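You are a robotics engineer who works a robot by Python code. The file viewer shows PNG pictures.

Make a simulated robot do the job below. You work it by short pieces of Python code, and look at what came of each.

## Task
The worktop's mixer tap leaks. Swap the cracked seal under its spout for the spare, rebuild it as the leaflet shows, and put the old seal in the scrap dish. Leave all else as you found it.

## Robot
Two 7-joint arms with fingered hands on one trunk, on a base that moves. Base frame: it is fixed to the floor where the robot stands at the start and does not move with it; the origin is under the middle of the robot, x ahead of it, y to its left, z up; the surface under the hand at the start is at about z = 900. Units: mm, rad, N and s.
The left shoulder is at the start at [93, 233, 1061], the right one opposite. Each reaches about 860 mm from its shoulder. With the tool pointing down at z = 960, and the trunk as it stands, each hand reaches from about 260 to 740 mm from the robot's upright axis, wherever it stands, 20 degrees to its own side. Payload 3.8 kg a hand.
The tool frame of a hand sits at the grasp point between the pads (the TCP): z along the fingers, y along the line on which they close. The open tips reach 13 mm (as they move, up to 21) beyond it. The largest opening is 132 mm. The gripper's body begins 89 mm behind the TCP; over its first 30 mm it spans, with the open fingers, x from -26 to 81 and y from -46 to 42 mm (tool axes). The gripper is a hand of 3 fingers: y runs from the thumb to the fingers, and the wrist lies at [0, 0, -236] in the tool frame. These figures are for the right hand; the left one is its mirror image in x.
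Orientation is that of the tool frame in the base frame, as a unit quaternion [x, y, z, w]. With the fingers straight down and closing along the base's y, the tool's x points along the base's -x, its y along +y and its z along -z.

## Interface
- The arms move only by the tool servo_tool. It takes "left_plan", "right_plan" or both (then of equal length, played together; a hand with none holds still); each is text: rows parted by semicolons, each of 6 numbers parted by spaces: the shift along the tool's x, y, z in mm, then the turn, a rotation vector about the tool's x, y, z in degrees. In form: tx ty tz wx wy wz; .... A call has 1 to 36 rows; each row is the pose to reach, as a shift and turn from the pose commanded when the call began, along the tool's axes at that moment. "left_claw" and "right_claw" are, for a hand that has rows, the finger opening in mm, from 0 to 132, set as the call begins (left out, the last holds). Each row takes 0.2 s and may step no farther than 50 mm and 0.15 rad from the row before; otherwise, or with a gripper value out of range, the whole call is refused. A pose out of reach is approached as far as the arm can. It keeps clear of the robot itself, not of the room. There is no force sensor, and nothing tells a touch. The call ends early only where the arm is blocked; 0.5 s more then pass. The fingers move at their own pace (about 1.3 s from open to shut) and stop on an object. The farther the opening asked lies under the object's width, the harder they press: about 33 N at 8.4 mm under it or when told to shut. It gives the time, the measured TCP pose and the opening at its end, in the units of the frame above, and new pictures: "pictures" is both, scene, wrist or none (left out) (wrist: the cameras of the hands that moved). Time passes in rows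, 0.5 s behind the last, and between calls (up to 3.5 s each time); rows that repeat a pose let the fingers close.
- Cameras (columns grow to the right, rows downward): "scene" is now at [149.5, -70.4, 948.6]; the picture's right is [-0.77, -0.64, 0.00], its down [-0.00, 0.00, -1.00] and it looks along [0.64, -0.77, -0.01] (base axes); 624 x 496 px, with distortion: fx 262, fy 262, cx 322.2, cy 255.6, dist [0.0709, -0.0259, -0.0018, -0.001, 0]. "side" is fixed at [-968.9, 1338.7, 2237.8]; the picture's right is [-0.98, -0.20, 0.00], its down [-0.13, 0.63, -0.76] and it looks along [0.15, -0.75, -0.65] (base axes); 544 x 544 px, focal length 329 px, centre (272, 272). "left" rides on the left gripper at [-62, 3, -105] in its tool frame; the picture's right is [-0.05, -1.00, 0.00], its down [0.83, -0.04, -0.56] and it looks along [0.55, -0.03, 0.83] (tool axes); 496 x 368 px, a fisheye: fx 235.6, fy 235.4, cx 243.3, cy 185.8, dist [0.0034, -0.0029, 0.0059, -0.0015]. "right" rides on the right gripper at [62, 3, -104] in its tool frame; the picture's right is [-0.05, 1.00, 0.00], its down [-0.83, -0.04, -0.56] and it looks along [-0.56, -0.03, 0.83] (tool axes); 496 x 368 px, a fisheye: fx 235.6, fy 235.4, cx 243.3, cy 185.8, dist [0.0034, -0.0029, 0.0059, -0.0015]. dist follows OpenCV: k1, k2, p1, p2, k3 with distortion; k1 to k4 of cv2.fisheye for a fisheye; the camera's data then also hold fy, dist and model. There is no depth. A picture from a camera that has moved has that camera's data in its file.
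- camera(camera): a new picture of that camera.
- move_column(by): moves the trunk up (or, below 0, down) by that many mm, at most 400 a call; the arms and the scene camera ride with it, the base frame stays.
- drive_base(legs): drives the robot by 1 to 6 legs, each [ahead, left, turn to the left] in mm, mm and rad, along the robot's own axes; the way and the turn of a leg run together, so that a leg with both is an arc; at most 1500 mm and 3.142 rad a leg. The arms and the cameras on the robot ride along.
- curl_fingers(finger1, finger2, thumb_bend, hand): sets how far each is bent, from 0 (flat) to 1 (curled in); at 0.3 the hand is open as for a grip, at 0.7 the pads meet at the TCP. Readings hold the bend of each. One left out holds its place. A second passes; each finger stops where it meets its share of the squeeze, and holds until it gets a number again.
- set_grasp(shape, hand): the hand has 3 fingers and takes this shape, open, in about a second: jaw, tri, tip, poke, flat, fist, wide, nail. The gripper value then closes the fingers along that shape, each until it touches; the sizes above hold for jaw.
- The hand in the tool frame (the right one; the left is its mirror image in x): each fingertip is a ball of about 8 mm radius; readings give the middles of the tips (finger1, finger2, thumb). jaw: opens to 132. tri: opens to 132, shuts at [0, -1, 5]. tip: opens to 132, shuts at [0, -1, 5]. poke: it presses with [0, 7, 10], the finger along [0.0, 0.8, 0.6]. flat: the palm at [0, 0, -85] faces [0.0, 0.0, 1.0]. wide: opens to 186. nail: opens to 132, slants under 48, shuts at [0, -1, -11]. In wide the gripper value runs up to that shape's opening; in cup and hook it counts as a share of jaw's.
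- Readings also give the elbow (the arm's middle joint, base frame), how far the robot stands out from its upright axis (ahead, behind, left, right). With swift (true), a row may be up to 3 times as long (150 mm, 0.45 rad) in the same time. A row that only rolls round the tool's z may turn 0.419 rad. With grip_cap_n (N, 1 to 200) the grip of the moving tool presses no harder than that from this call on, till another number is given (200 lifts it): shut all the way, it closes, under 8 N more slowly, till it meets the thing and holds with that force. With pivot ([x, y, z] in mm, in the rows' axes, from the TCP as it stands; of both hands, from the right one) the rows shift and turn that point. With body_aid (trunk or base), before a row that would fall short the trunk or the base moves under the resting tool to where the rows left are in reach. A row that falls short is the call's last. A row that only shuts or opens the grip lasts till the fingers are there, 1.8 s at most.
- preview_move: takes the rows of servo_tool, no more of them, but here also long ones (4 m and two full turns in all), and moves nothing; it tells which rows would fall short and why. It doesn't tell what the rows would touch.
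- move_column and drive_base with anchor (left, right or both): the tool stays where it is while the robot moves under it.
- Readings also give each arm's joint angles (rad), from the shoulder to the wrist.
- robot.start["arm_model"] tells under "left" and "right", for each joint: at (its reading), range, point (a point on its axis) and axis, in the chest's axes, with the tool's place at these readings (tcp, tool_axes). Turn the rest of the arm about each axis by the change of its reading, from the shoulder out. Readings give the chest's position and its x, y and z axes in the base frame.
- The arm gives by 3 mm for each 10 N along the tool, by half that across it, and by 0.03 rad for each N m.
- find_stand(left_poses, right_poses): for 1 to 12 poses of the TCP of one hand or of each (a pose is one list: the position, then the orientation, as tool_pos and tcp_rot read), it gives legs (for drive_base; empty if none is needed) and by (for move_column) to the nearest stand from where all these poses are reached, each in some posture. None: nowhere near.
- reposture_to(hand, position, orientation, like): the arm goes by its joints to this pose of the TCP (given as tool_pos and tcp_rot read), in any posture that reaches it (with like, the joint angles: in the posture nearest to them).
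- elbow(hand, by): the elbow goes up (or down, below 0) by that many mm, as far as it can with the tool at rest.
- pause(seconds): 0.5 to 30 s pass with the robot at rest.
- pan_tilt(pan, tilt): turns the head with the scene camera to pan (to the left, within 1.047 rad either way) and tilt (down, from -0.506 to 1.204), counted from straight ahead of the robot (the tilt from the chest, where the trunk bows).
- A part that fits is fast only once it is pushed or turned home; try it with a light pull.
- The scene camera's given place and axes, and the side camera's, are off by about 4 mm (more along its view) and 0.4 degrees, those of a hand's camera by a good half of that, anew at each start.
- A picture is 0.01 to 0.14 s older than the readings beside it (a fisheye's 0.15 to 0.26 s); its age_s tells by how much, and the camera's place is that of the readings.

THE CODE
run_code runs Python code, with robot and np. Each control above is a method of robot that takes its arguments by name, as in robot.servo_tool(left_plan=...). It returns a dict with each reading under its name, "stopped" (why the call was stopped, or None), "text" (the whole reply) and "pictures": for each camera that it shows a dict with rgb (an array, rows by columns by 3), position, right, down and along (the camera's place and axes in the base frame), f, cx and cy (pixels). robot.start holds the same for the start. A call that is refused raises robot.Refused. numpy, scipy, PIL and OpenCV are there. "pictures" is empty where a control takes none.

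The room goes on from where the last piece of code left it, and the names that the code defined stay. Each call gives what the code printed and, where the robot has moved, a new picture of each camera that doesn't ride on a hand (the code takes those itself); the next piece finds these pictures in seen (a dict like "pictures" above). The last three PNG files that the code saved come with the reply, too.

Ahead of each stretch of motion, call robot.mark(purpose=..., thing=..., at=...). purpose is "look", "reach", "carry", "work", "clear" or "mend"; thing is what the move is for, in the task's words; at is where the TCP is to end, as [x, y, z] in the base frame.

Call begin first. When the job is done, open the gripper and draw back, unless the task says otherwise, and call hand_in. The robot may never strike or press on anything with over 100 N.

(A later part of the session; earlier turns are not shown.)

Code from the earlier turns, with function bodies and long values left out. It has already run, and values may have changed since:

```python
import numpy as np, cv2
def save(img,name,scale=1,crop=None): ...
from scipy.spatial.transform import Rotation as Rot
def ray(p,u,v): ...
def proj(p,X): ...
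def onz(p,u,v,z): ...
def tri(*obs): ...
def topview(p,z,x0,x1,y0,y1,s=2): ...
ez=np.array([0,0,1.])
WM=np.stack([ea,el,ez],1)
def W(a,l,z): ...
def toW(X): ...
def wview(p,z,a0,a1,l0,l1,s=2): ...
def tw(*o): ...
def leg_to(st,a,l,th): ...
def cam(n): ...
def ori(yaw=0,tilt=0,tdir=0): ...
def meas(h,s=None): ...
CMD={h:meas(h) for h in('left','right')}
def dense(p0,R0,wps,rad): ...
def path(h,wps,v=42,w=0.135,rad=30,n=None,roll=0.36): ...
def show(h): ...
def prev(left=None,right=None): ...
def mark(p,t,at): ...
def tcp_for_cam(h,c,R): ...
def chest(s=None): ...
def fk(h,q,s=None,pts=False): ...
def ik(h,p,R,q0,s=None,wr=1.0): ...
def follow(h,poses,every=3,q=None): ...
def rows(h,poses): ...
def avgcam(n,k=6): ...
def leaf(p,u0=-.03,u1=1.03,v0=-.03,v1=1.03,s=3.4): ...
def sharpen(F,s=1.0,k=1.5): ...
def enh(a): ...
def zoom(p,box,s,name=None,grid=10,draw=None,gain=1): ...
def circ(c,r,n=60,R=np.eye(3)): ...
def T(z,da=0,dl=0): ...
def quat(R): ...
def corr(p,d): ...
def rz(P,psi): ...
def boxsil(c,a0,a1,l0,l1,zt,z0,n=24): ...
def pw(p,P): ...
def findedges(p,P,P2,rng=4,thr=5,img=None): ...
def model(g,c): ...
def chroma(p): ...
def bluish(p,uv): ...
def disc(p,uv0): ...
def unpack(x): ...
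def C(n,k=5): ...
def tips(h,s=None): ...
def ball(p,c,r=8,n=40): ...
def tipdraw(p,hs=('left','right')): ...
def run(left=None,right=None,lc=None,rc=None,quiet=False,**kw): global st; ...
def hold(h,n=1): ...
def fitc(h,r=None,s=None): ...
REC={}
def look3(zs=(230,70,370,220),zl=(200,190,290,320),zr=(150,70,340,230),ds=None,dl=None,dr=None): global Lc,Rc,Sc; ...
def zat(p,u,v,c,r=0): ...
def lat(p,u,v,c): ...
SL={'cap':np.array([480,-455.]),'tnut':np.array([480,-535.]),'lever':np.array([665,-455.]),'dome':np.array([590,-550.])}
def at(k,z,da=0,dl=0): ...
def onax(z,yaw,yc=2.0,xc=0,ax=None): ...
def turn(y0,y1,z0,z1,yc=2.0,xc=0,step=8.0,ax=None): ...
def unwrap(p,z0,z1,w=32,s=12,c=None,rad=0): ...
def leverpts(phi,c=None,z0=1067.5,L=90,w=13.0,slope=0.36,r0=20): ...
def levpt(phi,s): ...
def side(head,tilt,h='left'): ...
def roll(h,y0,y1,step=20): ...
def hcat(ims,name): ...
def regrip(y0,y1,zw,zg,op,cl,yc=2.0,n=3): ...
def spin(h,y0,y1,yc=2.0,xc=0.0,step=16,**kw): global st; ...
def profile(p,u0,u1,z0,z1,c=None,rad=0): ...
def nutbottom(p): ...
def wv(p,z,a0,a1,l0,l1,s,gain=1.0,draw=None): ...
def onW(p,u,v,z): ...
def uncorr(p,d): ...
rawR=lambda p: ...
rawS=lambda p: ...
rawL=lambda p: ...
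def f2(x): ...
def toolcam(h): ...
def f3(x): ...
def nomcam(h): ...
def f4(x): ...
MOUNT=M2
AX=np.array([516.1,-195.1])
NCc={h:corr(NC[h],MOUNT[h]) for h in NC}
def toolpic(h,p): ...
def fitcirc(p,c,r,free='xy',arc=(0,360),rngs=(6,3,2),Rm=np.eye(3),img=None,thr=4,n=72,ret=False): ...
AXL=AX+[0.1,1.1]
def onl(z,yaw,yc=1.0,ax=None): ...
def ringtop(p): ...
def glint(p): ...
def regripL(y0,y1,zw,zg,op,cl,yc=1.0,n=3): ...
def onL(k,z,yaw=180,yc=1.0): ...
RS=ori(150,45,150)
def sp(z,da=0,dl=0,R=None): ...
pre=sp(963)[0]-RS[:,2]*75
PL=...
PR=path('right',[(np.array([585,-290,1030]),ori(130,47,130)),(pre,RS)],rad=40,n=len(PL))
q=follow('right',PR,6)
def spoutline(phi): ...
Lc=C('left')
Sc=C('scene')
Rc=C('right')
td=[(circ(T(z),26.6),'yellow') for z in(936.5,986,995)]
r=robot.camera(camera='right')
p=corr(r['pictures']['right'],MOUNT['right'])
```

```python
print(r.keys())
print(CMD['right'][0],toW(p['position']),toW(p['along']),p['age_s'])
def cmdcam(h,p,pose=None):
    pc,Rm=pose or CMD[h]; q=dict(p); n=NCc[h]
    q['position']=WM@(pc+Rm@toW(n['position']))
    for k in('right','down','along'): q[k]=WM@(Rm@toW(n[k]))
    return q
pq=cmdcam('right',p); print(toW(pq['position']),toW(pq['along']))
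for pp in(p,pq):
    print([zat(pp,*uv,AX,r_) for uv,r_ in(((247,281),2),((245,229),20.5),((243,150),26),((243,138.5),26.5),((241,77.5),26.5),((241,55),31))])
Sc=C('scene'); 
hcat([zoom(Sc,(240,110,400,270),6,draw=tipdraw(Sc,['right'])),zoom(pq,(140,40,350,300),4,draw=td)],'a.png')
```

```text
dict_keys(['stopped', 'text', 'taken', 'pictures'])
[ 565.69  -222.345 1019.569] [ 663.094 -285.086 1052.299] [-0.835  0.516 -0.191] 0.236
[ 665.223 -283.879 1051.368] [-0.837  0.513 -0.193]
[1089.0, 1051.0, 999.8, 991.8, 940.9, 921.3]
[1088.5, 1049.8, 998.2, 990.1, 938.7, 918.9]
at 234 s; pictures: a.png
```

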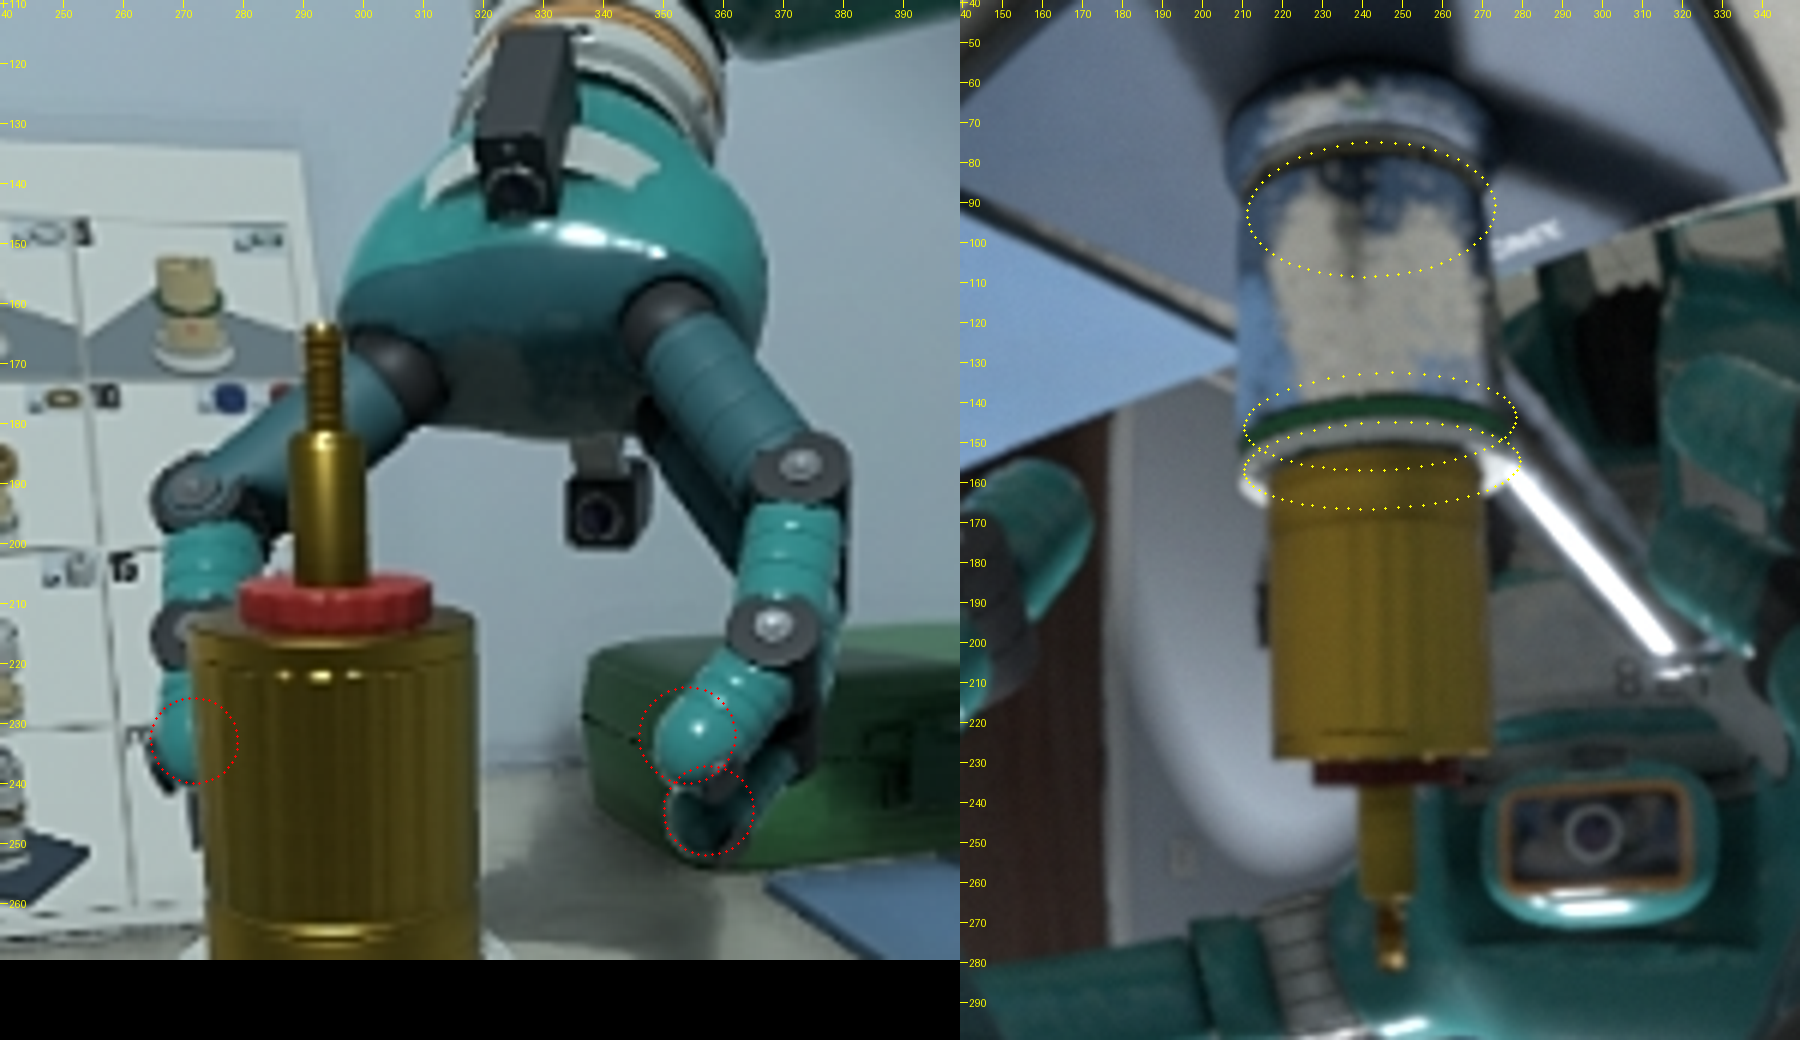

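```python
def pinchR(head,tilt,half=33.5):
    """left hand: the line from thumb tip to the camera-side finger tip lies level"""
    a=np.arctan2(12,2*half); return side(head,tilt)@Rot.from_euler('z',-a).as_matrix()
RP=pinchR(-90,45); print(RP@(np.array([-12,33.5,5])-[0,-33.5,4]))
PIN=np.array([-6,-0.3,4.5])
pLw2=np.array([516,-72,1010.])
PL=path('left',[(at('rnut',985),None,25),(np.array([540,10,1030]),ori(135,22,-90)),(pLw2,RP)],rad=40)
PR=path('right',[sp(962.5)],v=12)
prev(left=PL,right=PR)
mark('reach','spout of the tap',sp(962.5)[0])
run(left=PL,right=PR,lc=76)
run(right=hold('right',4),rc=38)
Lc=C('left');Sc=C('scene');Rc=C('right'); REC['spout_pick']=dict(cmd=CMD['right'],L=Lc,S=Sc,R=Rc)
hcat([zoom(Sc,(230,190,400,380),5),zoom(Lc,(170,90,320,290),5)],'a.png'); zoom(Rc,(120,40,370,330),4,'b.png')
```

```text
[-68.066  -0.707  -0.707]
16 rows: every row is in reach
left fingertips at the last pose, as now bent (base frame): [[413.0, -232.0, 1003.0], [410.0, -249.0, 1020.0], [502.0, -261.0, 1001.0]]
right fingertips at the last pose, as now bent (base frame): [[385.0, -399.0, 954.0], [375.0, -385.0, 971.0], [454.0, -331.0, 963.0]]
t 237.6 rows 16
left pos [ 514.7  -74.1 1010.1] err [-1.3 -2.1  0.1] rot err(W,deg) [-0.13  0.21 -0.  ] open 76.8 jaw 
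   tips [[-12.4, 46.1, 4.9], [11.9, 47.7, 5.1], [-0.4, -47.8, 3.9]] J [1.358, 1.182, -1.157, 1.957, -1.11, 0.855, 1.061] elbow [ 347.  338. 1192.]
right pos [ 520.  -196.4  965.3] err [ 0.2 -0.6 -0.7] rot err(W,deg) [ 0.23 -0.05 -0.11] open 80.0 jaw 
   tips [[11.6, 48.7, 5.3], [-11.4, 46.4, 4.3], [-0.3, -47.5, 4.4]] J [1.534, 0.689, -1.351, 1.138, -0.813, 1.674, -0.305] elbow [ 430. -462. 1174.]
t 239.7 rows 4
right pos [ 519.6 -196.1  965. ] err [-0.2 -0.3 -1. ] rot err(W,deg) [ 0.12 -0.15 -0.09] open 44.5 jaw 
   tips [[11.7, 29.6, 5.1], [-12.5, 27.9, 4.7], [0.9, -30.1, 2.6]] J [1.534, 0.689, -1.353, 1.14, -0.815, 1.674, -0.305] elbow [ 430. -462. 1174.]
at 240 s; pictures: scene, side, a.png, b.png
```

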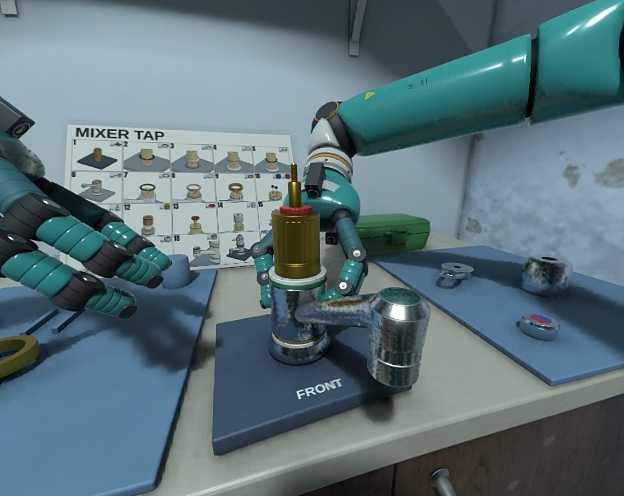

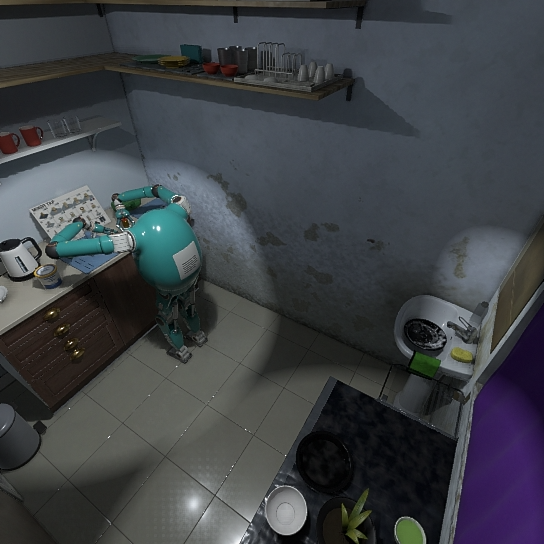

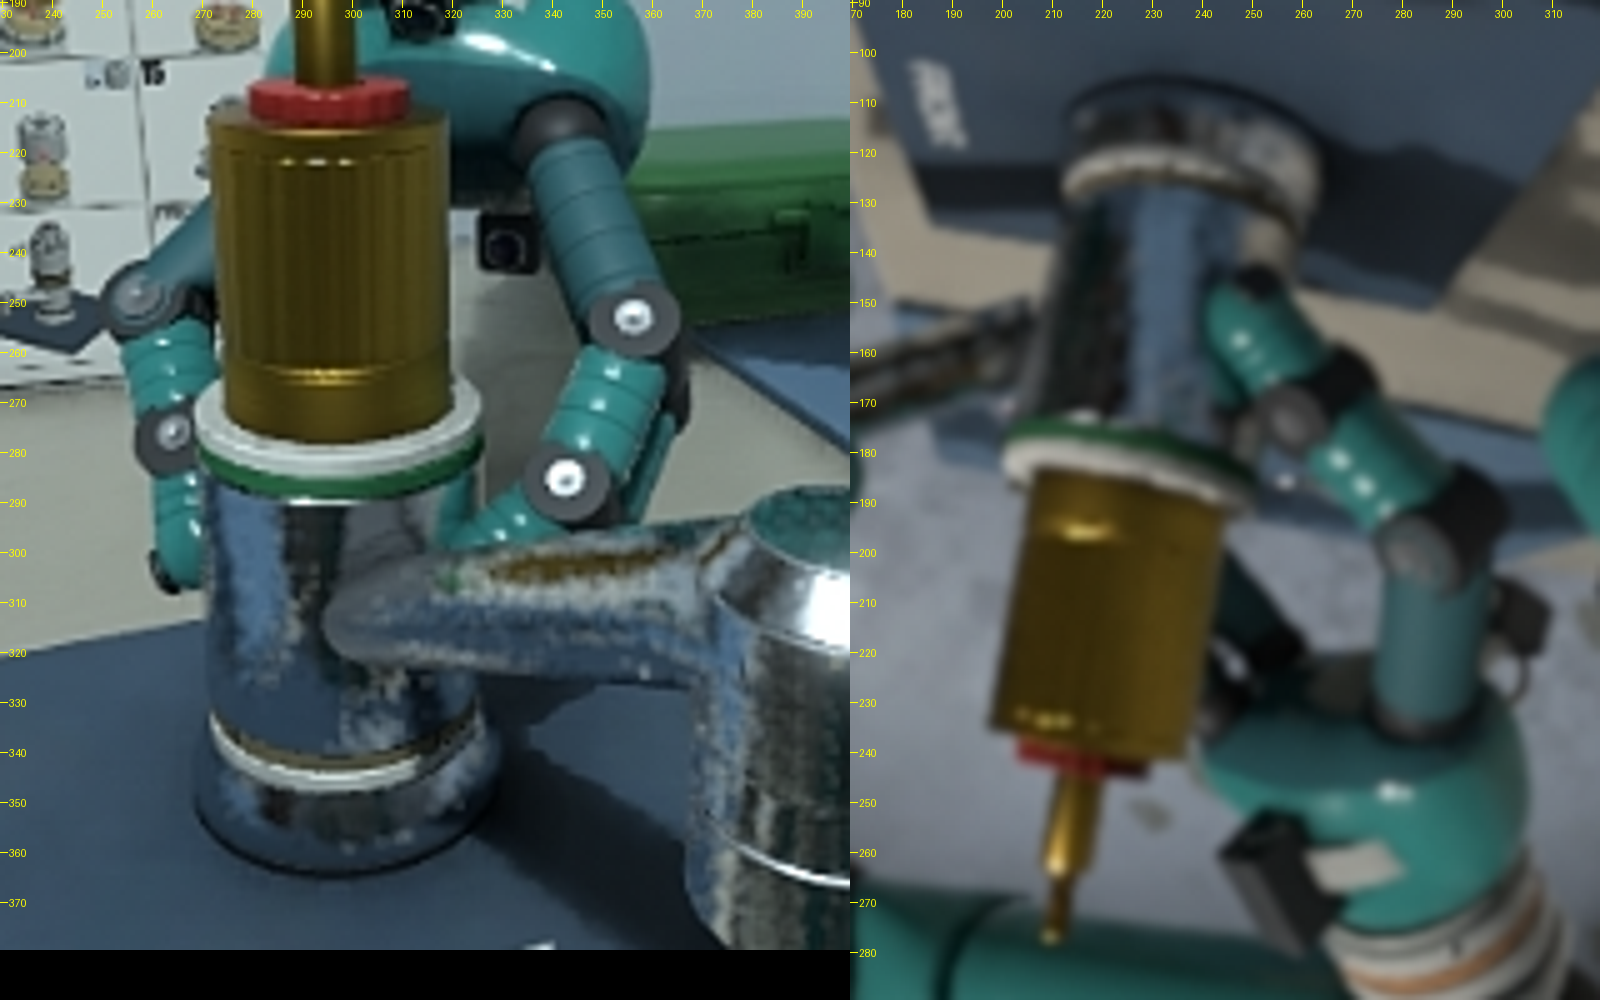

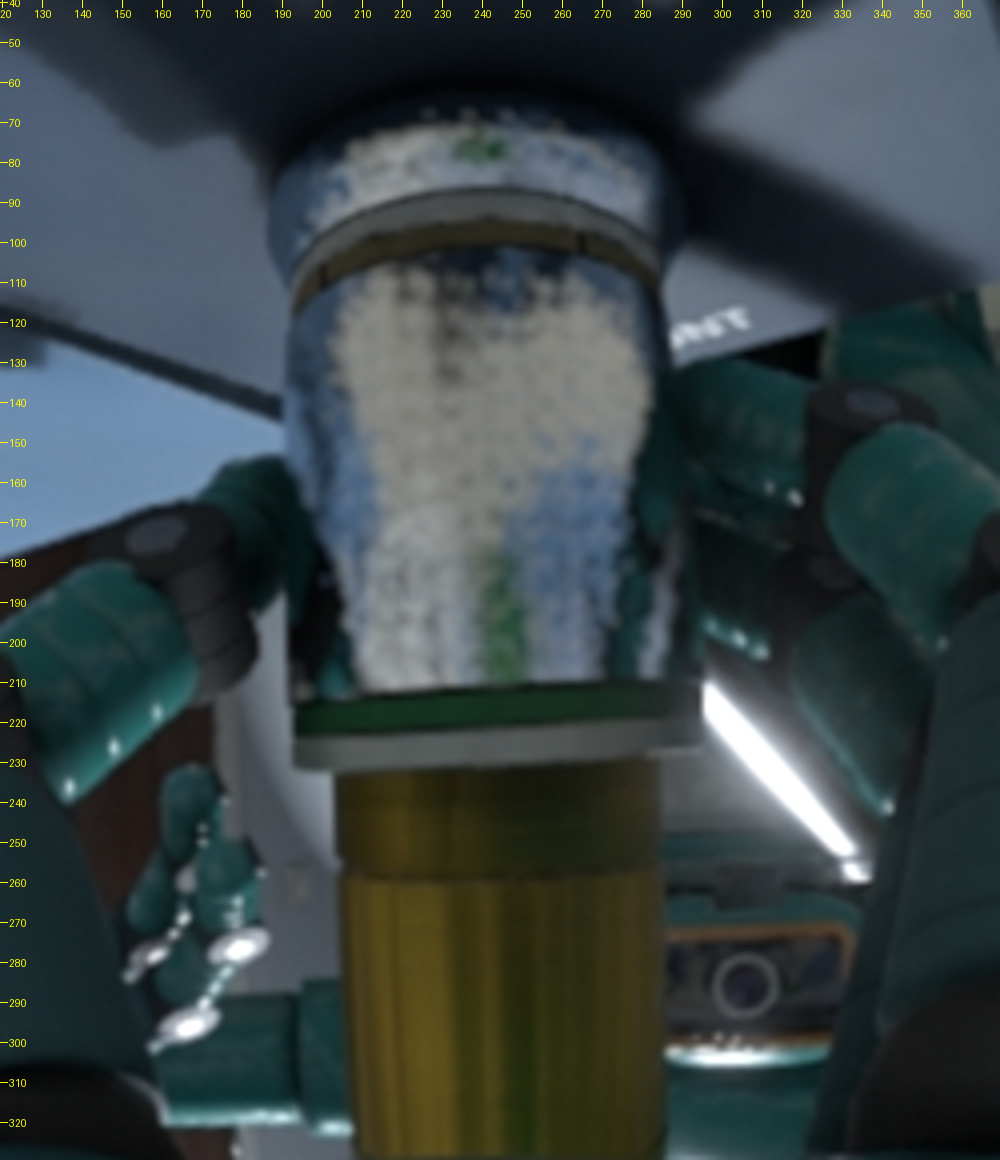

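```python
mark('carry','spout of the tap',sp(1130)[0])
run(right=path('right',[sp(982.5)],v=4))
R_a=Rc; Lc=C('left');Sc=C('scene');Rc=C('right')
hcat([zoom(Sc,(230,190,400,380),5),zoom(Rc,(150,40,340,290),4)],'a.png')
```

```text
t 241.2 rows 6
right pos [ 518.6 -196.   986. ] err [-1.2 -0.1 -0. ] rot err(W,deg) [-0.09 -0.07  0.05] open 44.5 jaw 
   tips [[12.1, 31.2, 5.3], [-12.5, 27.9, 4.7], [0.9, -30.1, 2.6]] J [1.562, 0.705, -1.339, 1.154, -0.798, 1.695, -0.276] elbow [ 429. -463. 1184.]
at 241 s; pictures: scene, side, a.png
```

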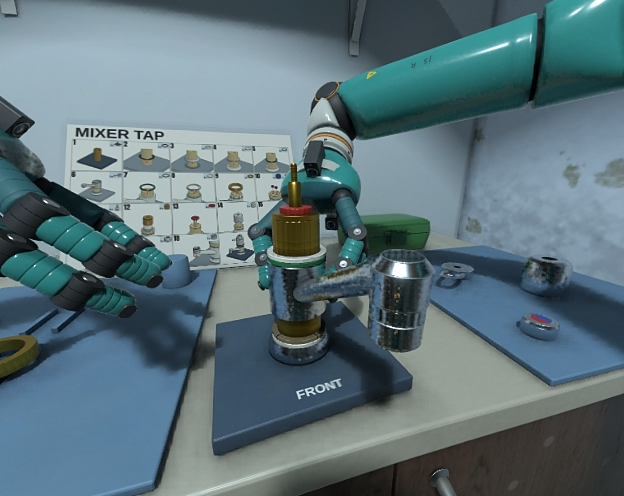

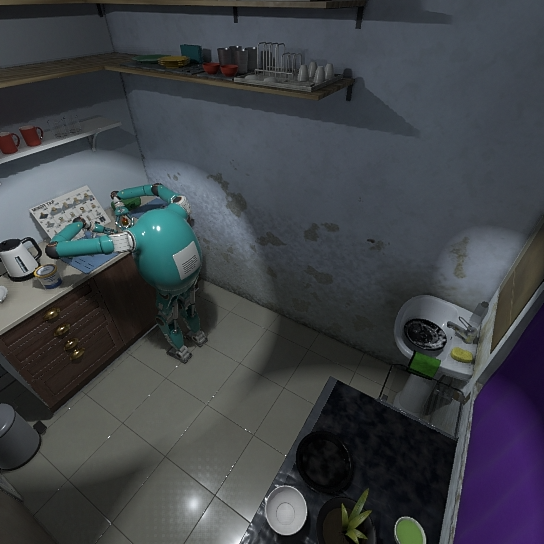

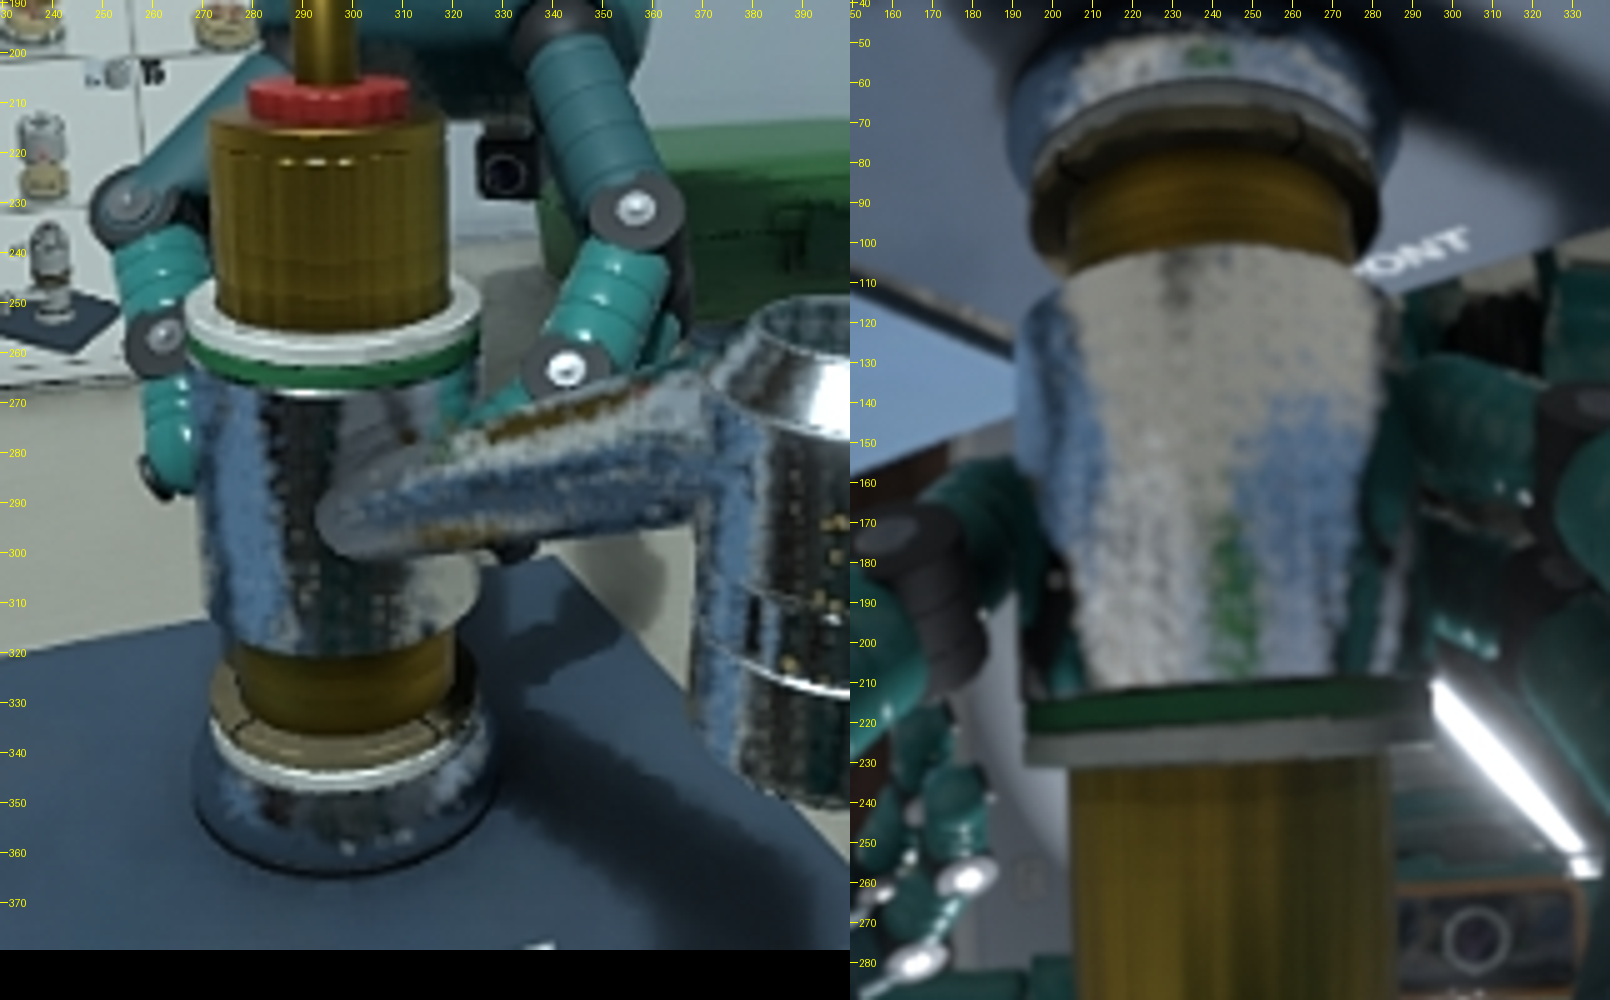

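```python
run(right=path('right',[sp(1090)],v=9))
Lc=C('left');Sc=C('scene');Rc=C('right'); REC['spout_up']=dict(cmd=CMD['right'],L=Lc,S=Sc,R=Rc)
hcat([unwrap(Sc,1020,1140,w=40,s=8),unwrap(Lc,1020,1140,w=40,s=8),zoom(Rc,(160,40,330,280),4)],'a.png')
hcat([unwrap(Sc,895,965,w=40,s=11,rad=0),unwrap(Lc,895,965,w=40,s=11)],'b.png')
```

```text
t 244.3 rows 13
right pos [ 519.8 -195.4 1094.2] err [0.1 0.4 0.7] rot err(W,deg) [-0.1  -0.17  0.04] open 44.7 jaw 
   tips [[12.0, 29.8, 5.3], [-11.7, 28.9, 4.6], [0.9, -30.1, 2.6]] J [1.709, 0.744, -1.265, 1.133, -0.705, 1.834, -0.157] elbow [ 426. -461. 1235.]
at 244 s; pictures: scene, side, a.png, b.png
```

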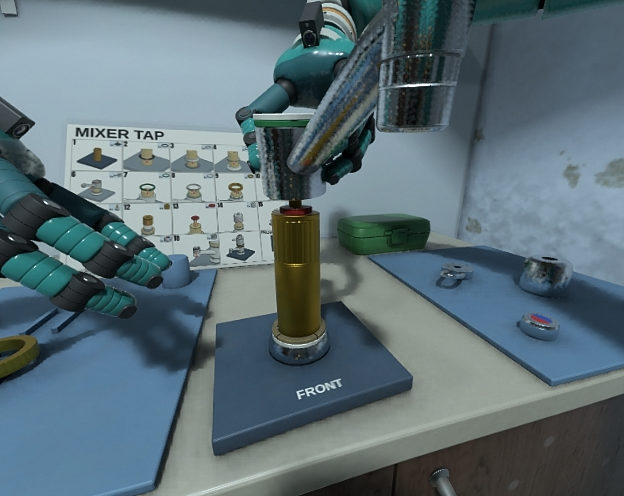

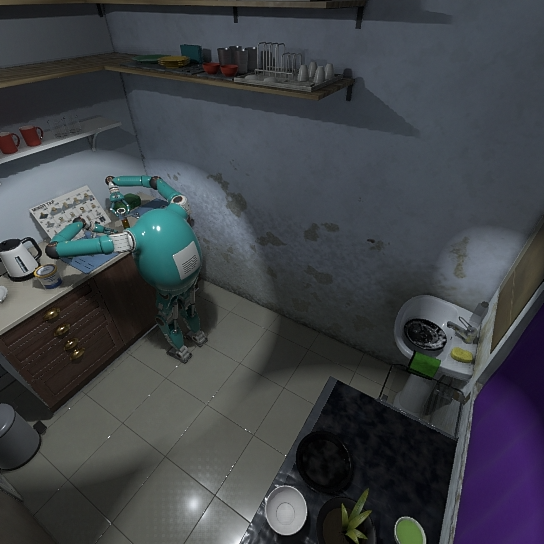

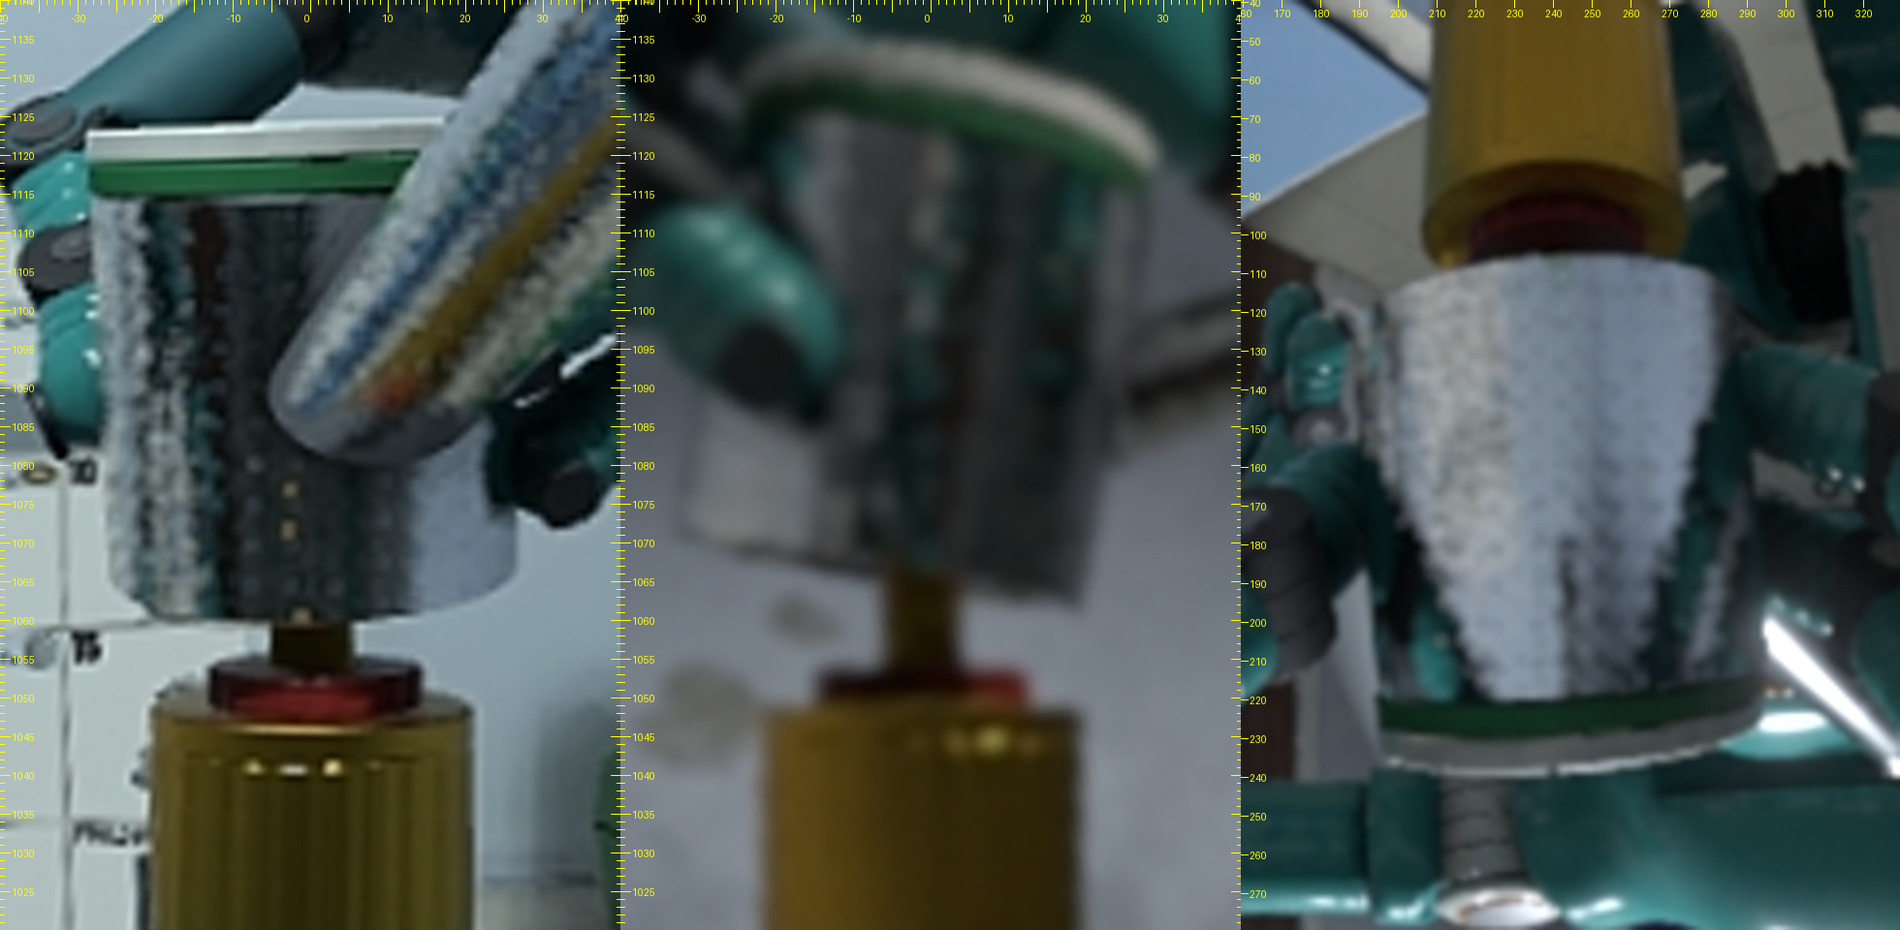

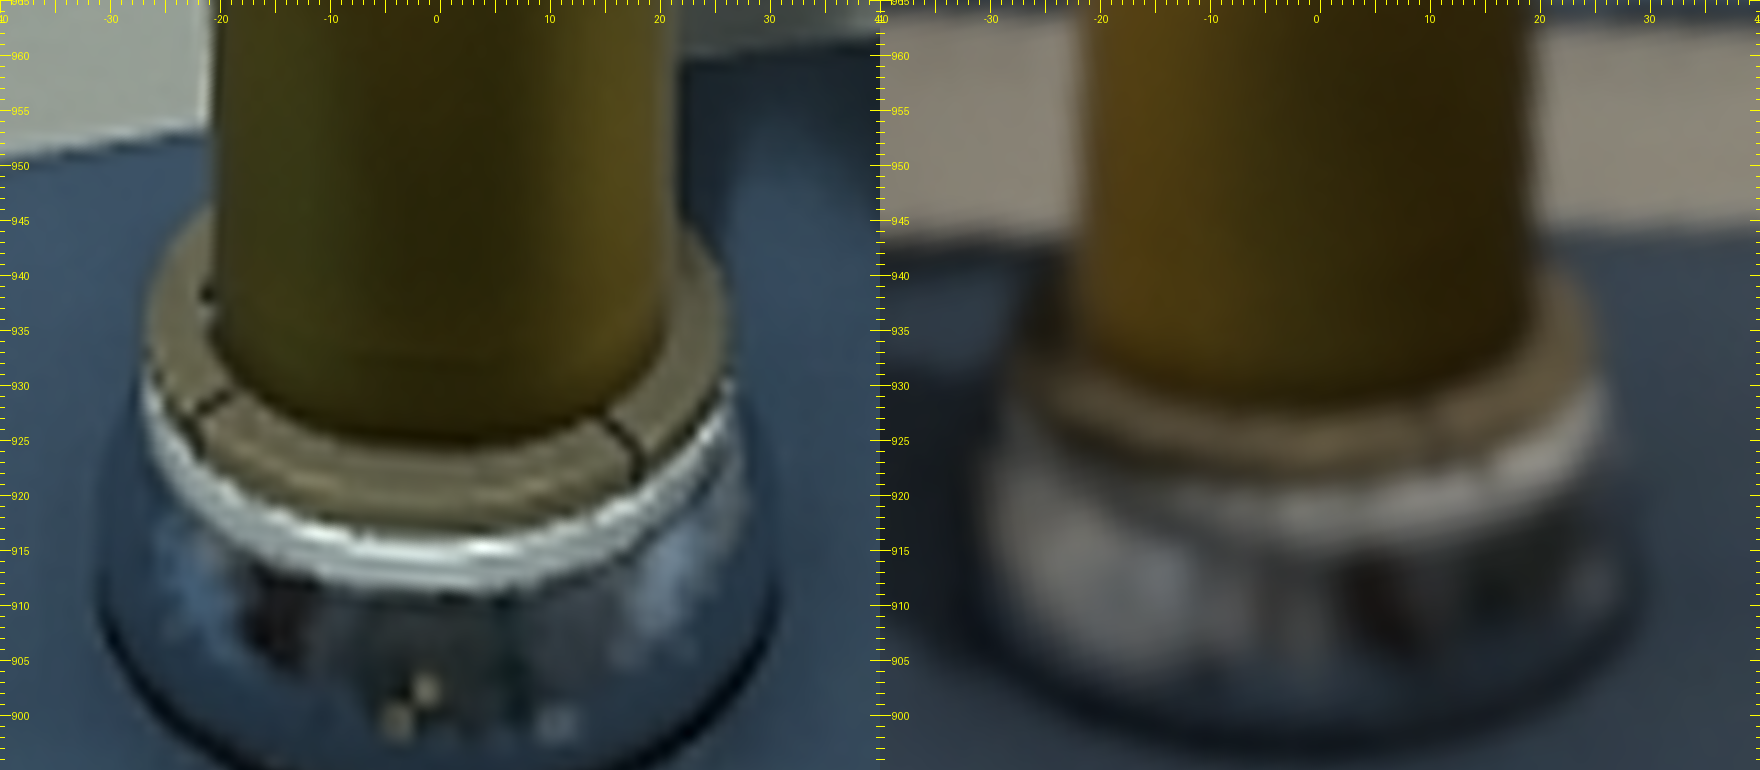

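```python
L_a,S_a,R_a=Lc,Sc,Rc
Lc=C('left');Sc=C('scene');Rc=C('right')
hcat([unwrap(Sc,1020,1140,w=40,s=8),unwrap(Lc,1020,1140,w=40,s=8),zoom(Rc,(160,40,330,280),4)],'a.png')
print(robot.camera(camera='right')['text'])
```

```text
taken
at 244 s; pictures: a.png
```

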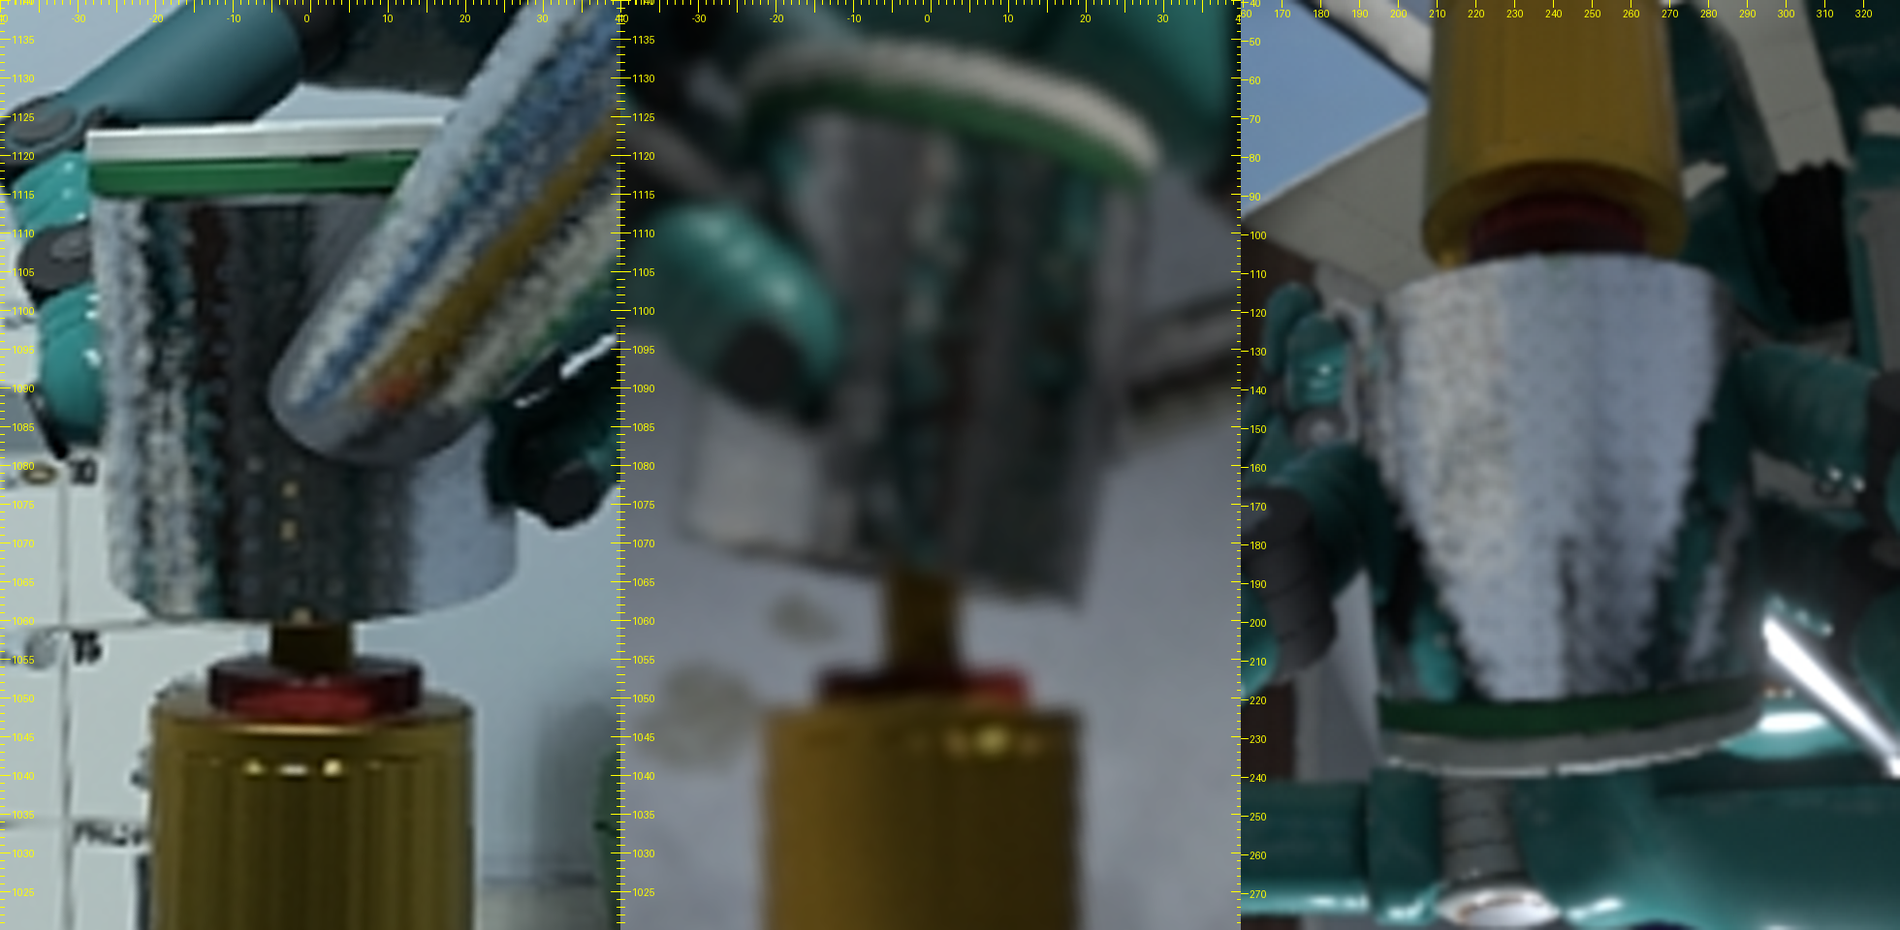

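```python
def setsleeve(c,axis):
    """store the sleeve's frame in the right tool's frame, from its middle c and its axis as they are now"""
    global SLV
    ax=np.array(axis,float); ax/=np.linalg.norm(ax); k=np.cross(ez,ax); Q=Rot.from_rotvec(k/max(np.linalg.norm(k),1e-9)*np.arccos(ax[2])).as_matrix()
    Q=Q@Rot.from_euler('z',SYAW,degrees=True).as_matrix()
    p,R=CMD['right']; SLV=(R.T@(np.array(c)-p),R.T@Q)
def spose(c,yaw=0):
    R=Rot.from_euler('z',yaw,degrees=True).as_matrix()@SLV[1].T
    return (np.array(c,float)-R@SLV[0],R)
SYAW=0
setsleeve(T(1091,1.15,0.33),(-0.155,0.060,1))
P=path('right',[spose(T(1093),-6)],w=0.05); SYAW=-6
prev(right=P)
run(right=P+[P[-1]]*3)
R_a=Rc; Lc=C('left');Sc=C('scene');Rc=C('right')
hcat([unwrap(Sc,1020,1140,w=40,s=8),unwrap(Lc,1020,1140,w=40,s=8),zoom(Rc,(160,40,330,280),4)],'a.png')
```

```text
5 rows: every row is in reach
right fingertips at the last pose, as now bent (base frame): [[394.0, -384.0, 1083.0], [388.0, -371.0, 1103.0], [442.0, -345.0, 1092.0]]
t 245.9 rows 8
right pos [ 518.5 -196.9 1095.3] err [-0.4 -0.3  0.2] rot err(W,deg) [-0.32 -0.    0.22] open 44.7 jaw 
   tips [[12.0, 29.8, 5.3], [-11.7, 28.9, 4.6], [0.9, -30.1, 2.6]] J [1.641, 0.754, -1.243, 1.086, -0.592, 1.838, -0.094] elbow [ 423. -472. 1215.]
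at 246 s; pictures: scene, side, a.png
```

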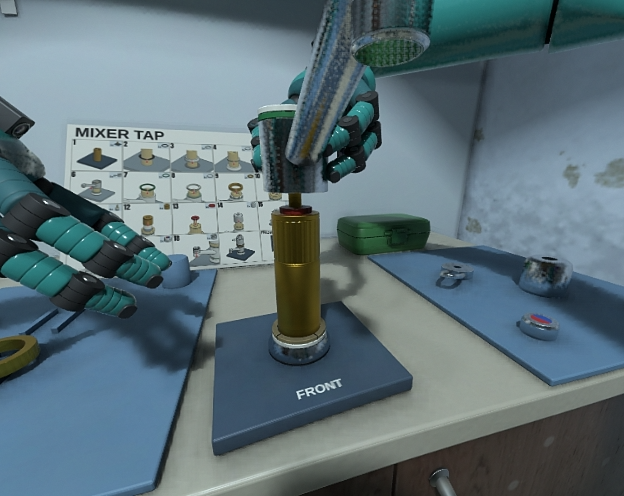

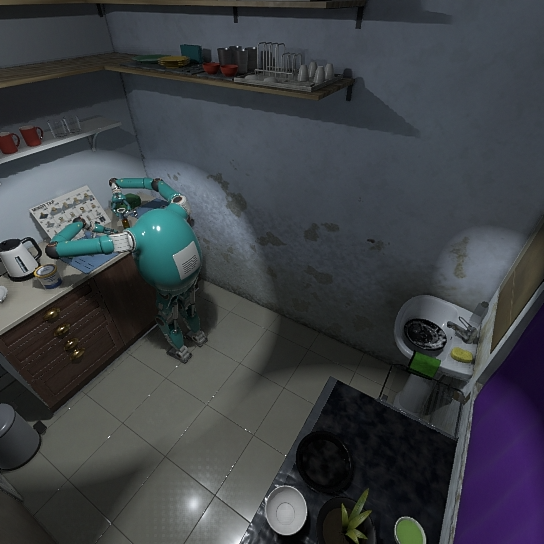

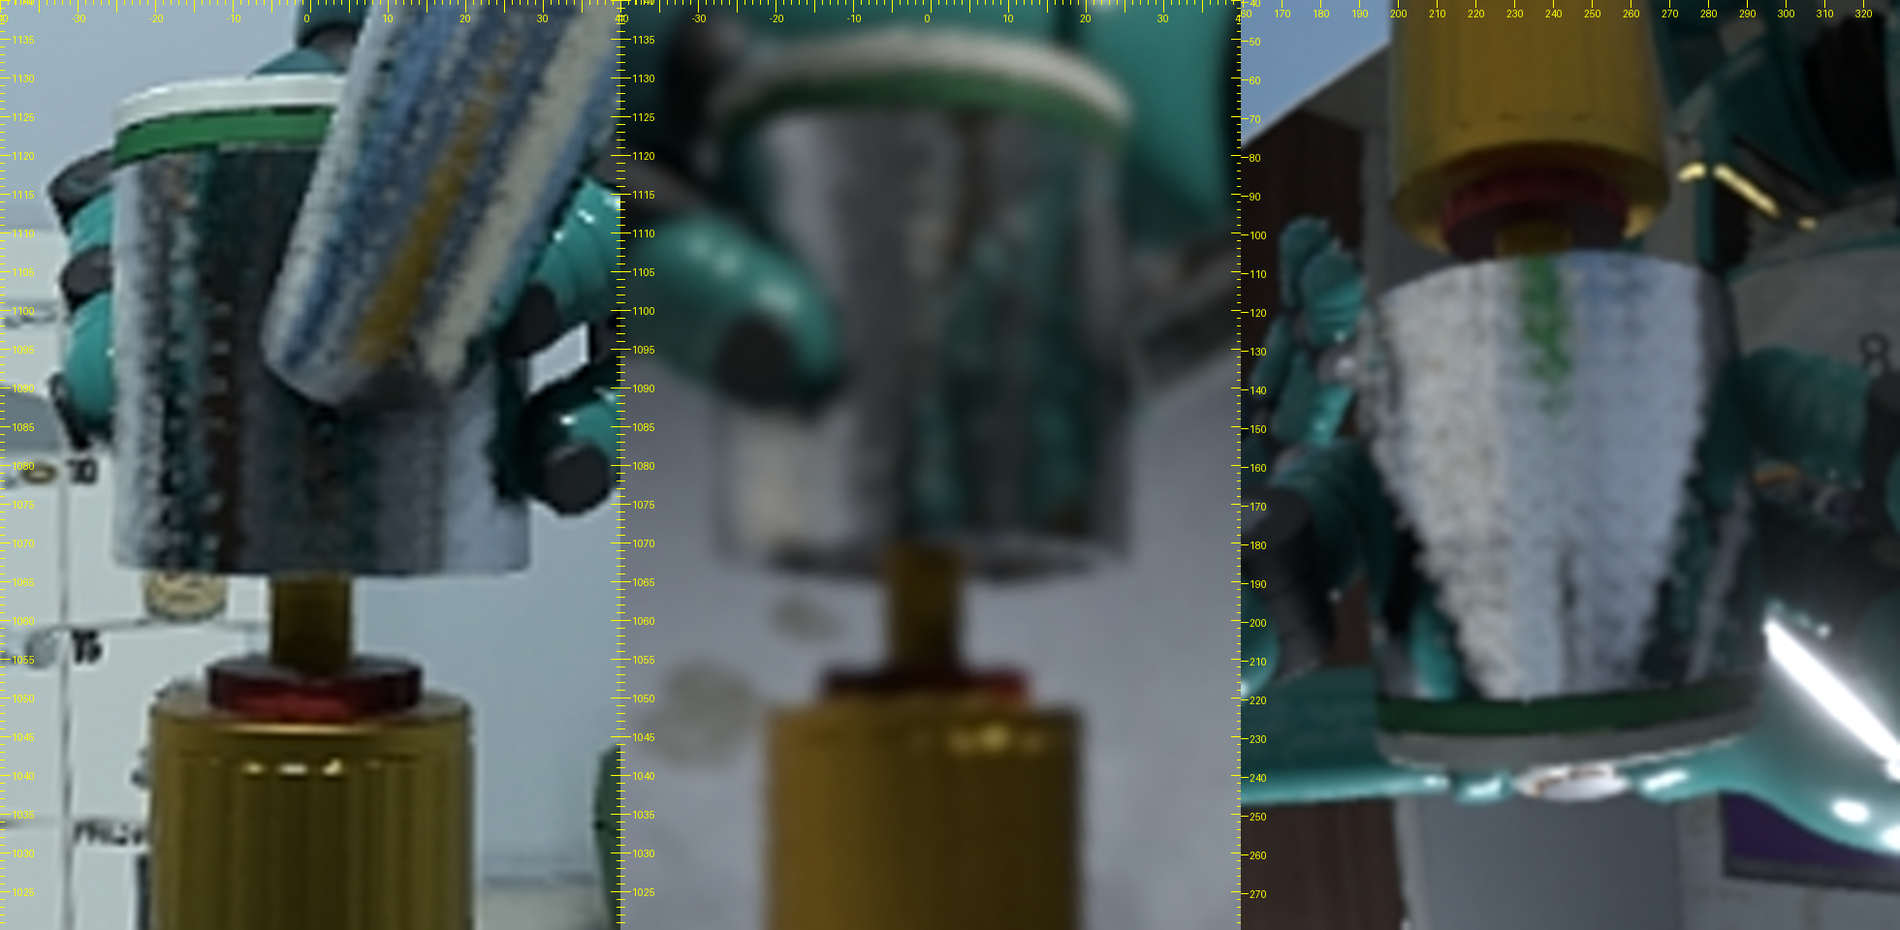

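```python
REC['spout_level']=dict(cmd=CMD['right'],L=Lc,S=Sc,R=Rc,SLV=SLV)
cH=np.array([512,-375,1105.])
PR=path('right',[spose(T(1128),-6)+(9,),spose(T(1128,-2,-70),-12)+(16,),spose(cH,-22)+(18,)],rad=14)
def pinch(c,R=None):
    R=RP if R is None else R
    return (np.array(c,float)-R@PIN,R)
def TL(z): return np.array([AXL[0],AXL[1],z])
prev(right=PR); follow('right',PR,5)
mark('carry','spout of the tap',PR[-1][0])
run(right=PR)
Rc=C('right'); 
PL=path('left',[(pinch(TL(937))[0]-RP[:,2]*45,RP,25),(pinch(TL(937))[0]-RP[:,2]*14,RP,10)],rad=25)
prev(left=PL)
mark('reach','cracked seal',pinch(TL(935))[0])
run(left=PL,lc=66)
Lc=C('left');Sc=C('scene')
td=[(circ(T(z),26.4),'yellow') for z in(928.3,932.6,937)]
hcat([zoom(Sc,(230,280,360,390),6,draw=td[1:]+tipdraw(Sc,['left'])),zoom(Rc,(160,90,330,280),4)],'a.png')
pq=cmdcam('left',Lc); zoom(pq,(130,90,350,260),7,'b.png',draw=td)
```

```text
16 rows: every row is in reach
right fingertips at the last pose, as now bent (base frame): [[323.0, -544.0, 1095.0], [320.0, -531.0, 1115.0], [380.0, -521.0, 1104.0]]
0 [ 1.65  0.75 -1.24  1.08 -0.59  1.84 -0.09] 0.0 [ 425. -468. 1218.]
5 [ 1.67  0.84 -1.22  1.12 -0.55  1.87 -0.05] 0.0 [ 415. -491. 1233.]
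10 [ 1.59  1.05 -1.21  1.21 -0.54  1.86 -0.07] 0.0 [ 380. -554. 1231.]
15 [ 1.51  1.21 -1.21  1.21 -0.54  1.88 -0.14] 0.0 [ 345. -596. 1227.]
t 249.6 rows 16
right pos [ 515.  -376.5 1106.2] err [ 0.8  0.7 -0.9] rot err(W,deg) [-0.04  0.04  0.18] open 44.4 jaw 
   tips [[12.0, 29.8, 5.3], [-11.5, 28.7, 5.0], [0.1, -30.6, 3.9]] J [1.497, 1.211, -1.197, 1.222, -0.55, 1.881, -0.133] elbow [ 345. -595. 1230.]
8 rows: every row is in reach
left fingertips at the last pose, as now bent (base frame): [[374.0, -338.0, 948.0], [371.0, -355.0, 965.0], [463.0, -367.0, 945.0]]
t 251.6 rows 8
left pos [ 515.  -186.3  953.9] err [-2.  -1.2 -0.4] rot err(W,deg) [-0.09  0.06  0.06] open 65.7 jaw 
   tips [[-11.7, 40.6, 4.4], [11.8, 41.4, 5.4], [-0.3, -42.1, 3.8]] J [1.419, 0.855, -1.307, 1.847, -1.388, 0.71, 1.312] elbow [ 405.  258. 1155.]
at 252 s; pictures: scene, side, a.png, b.png
```

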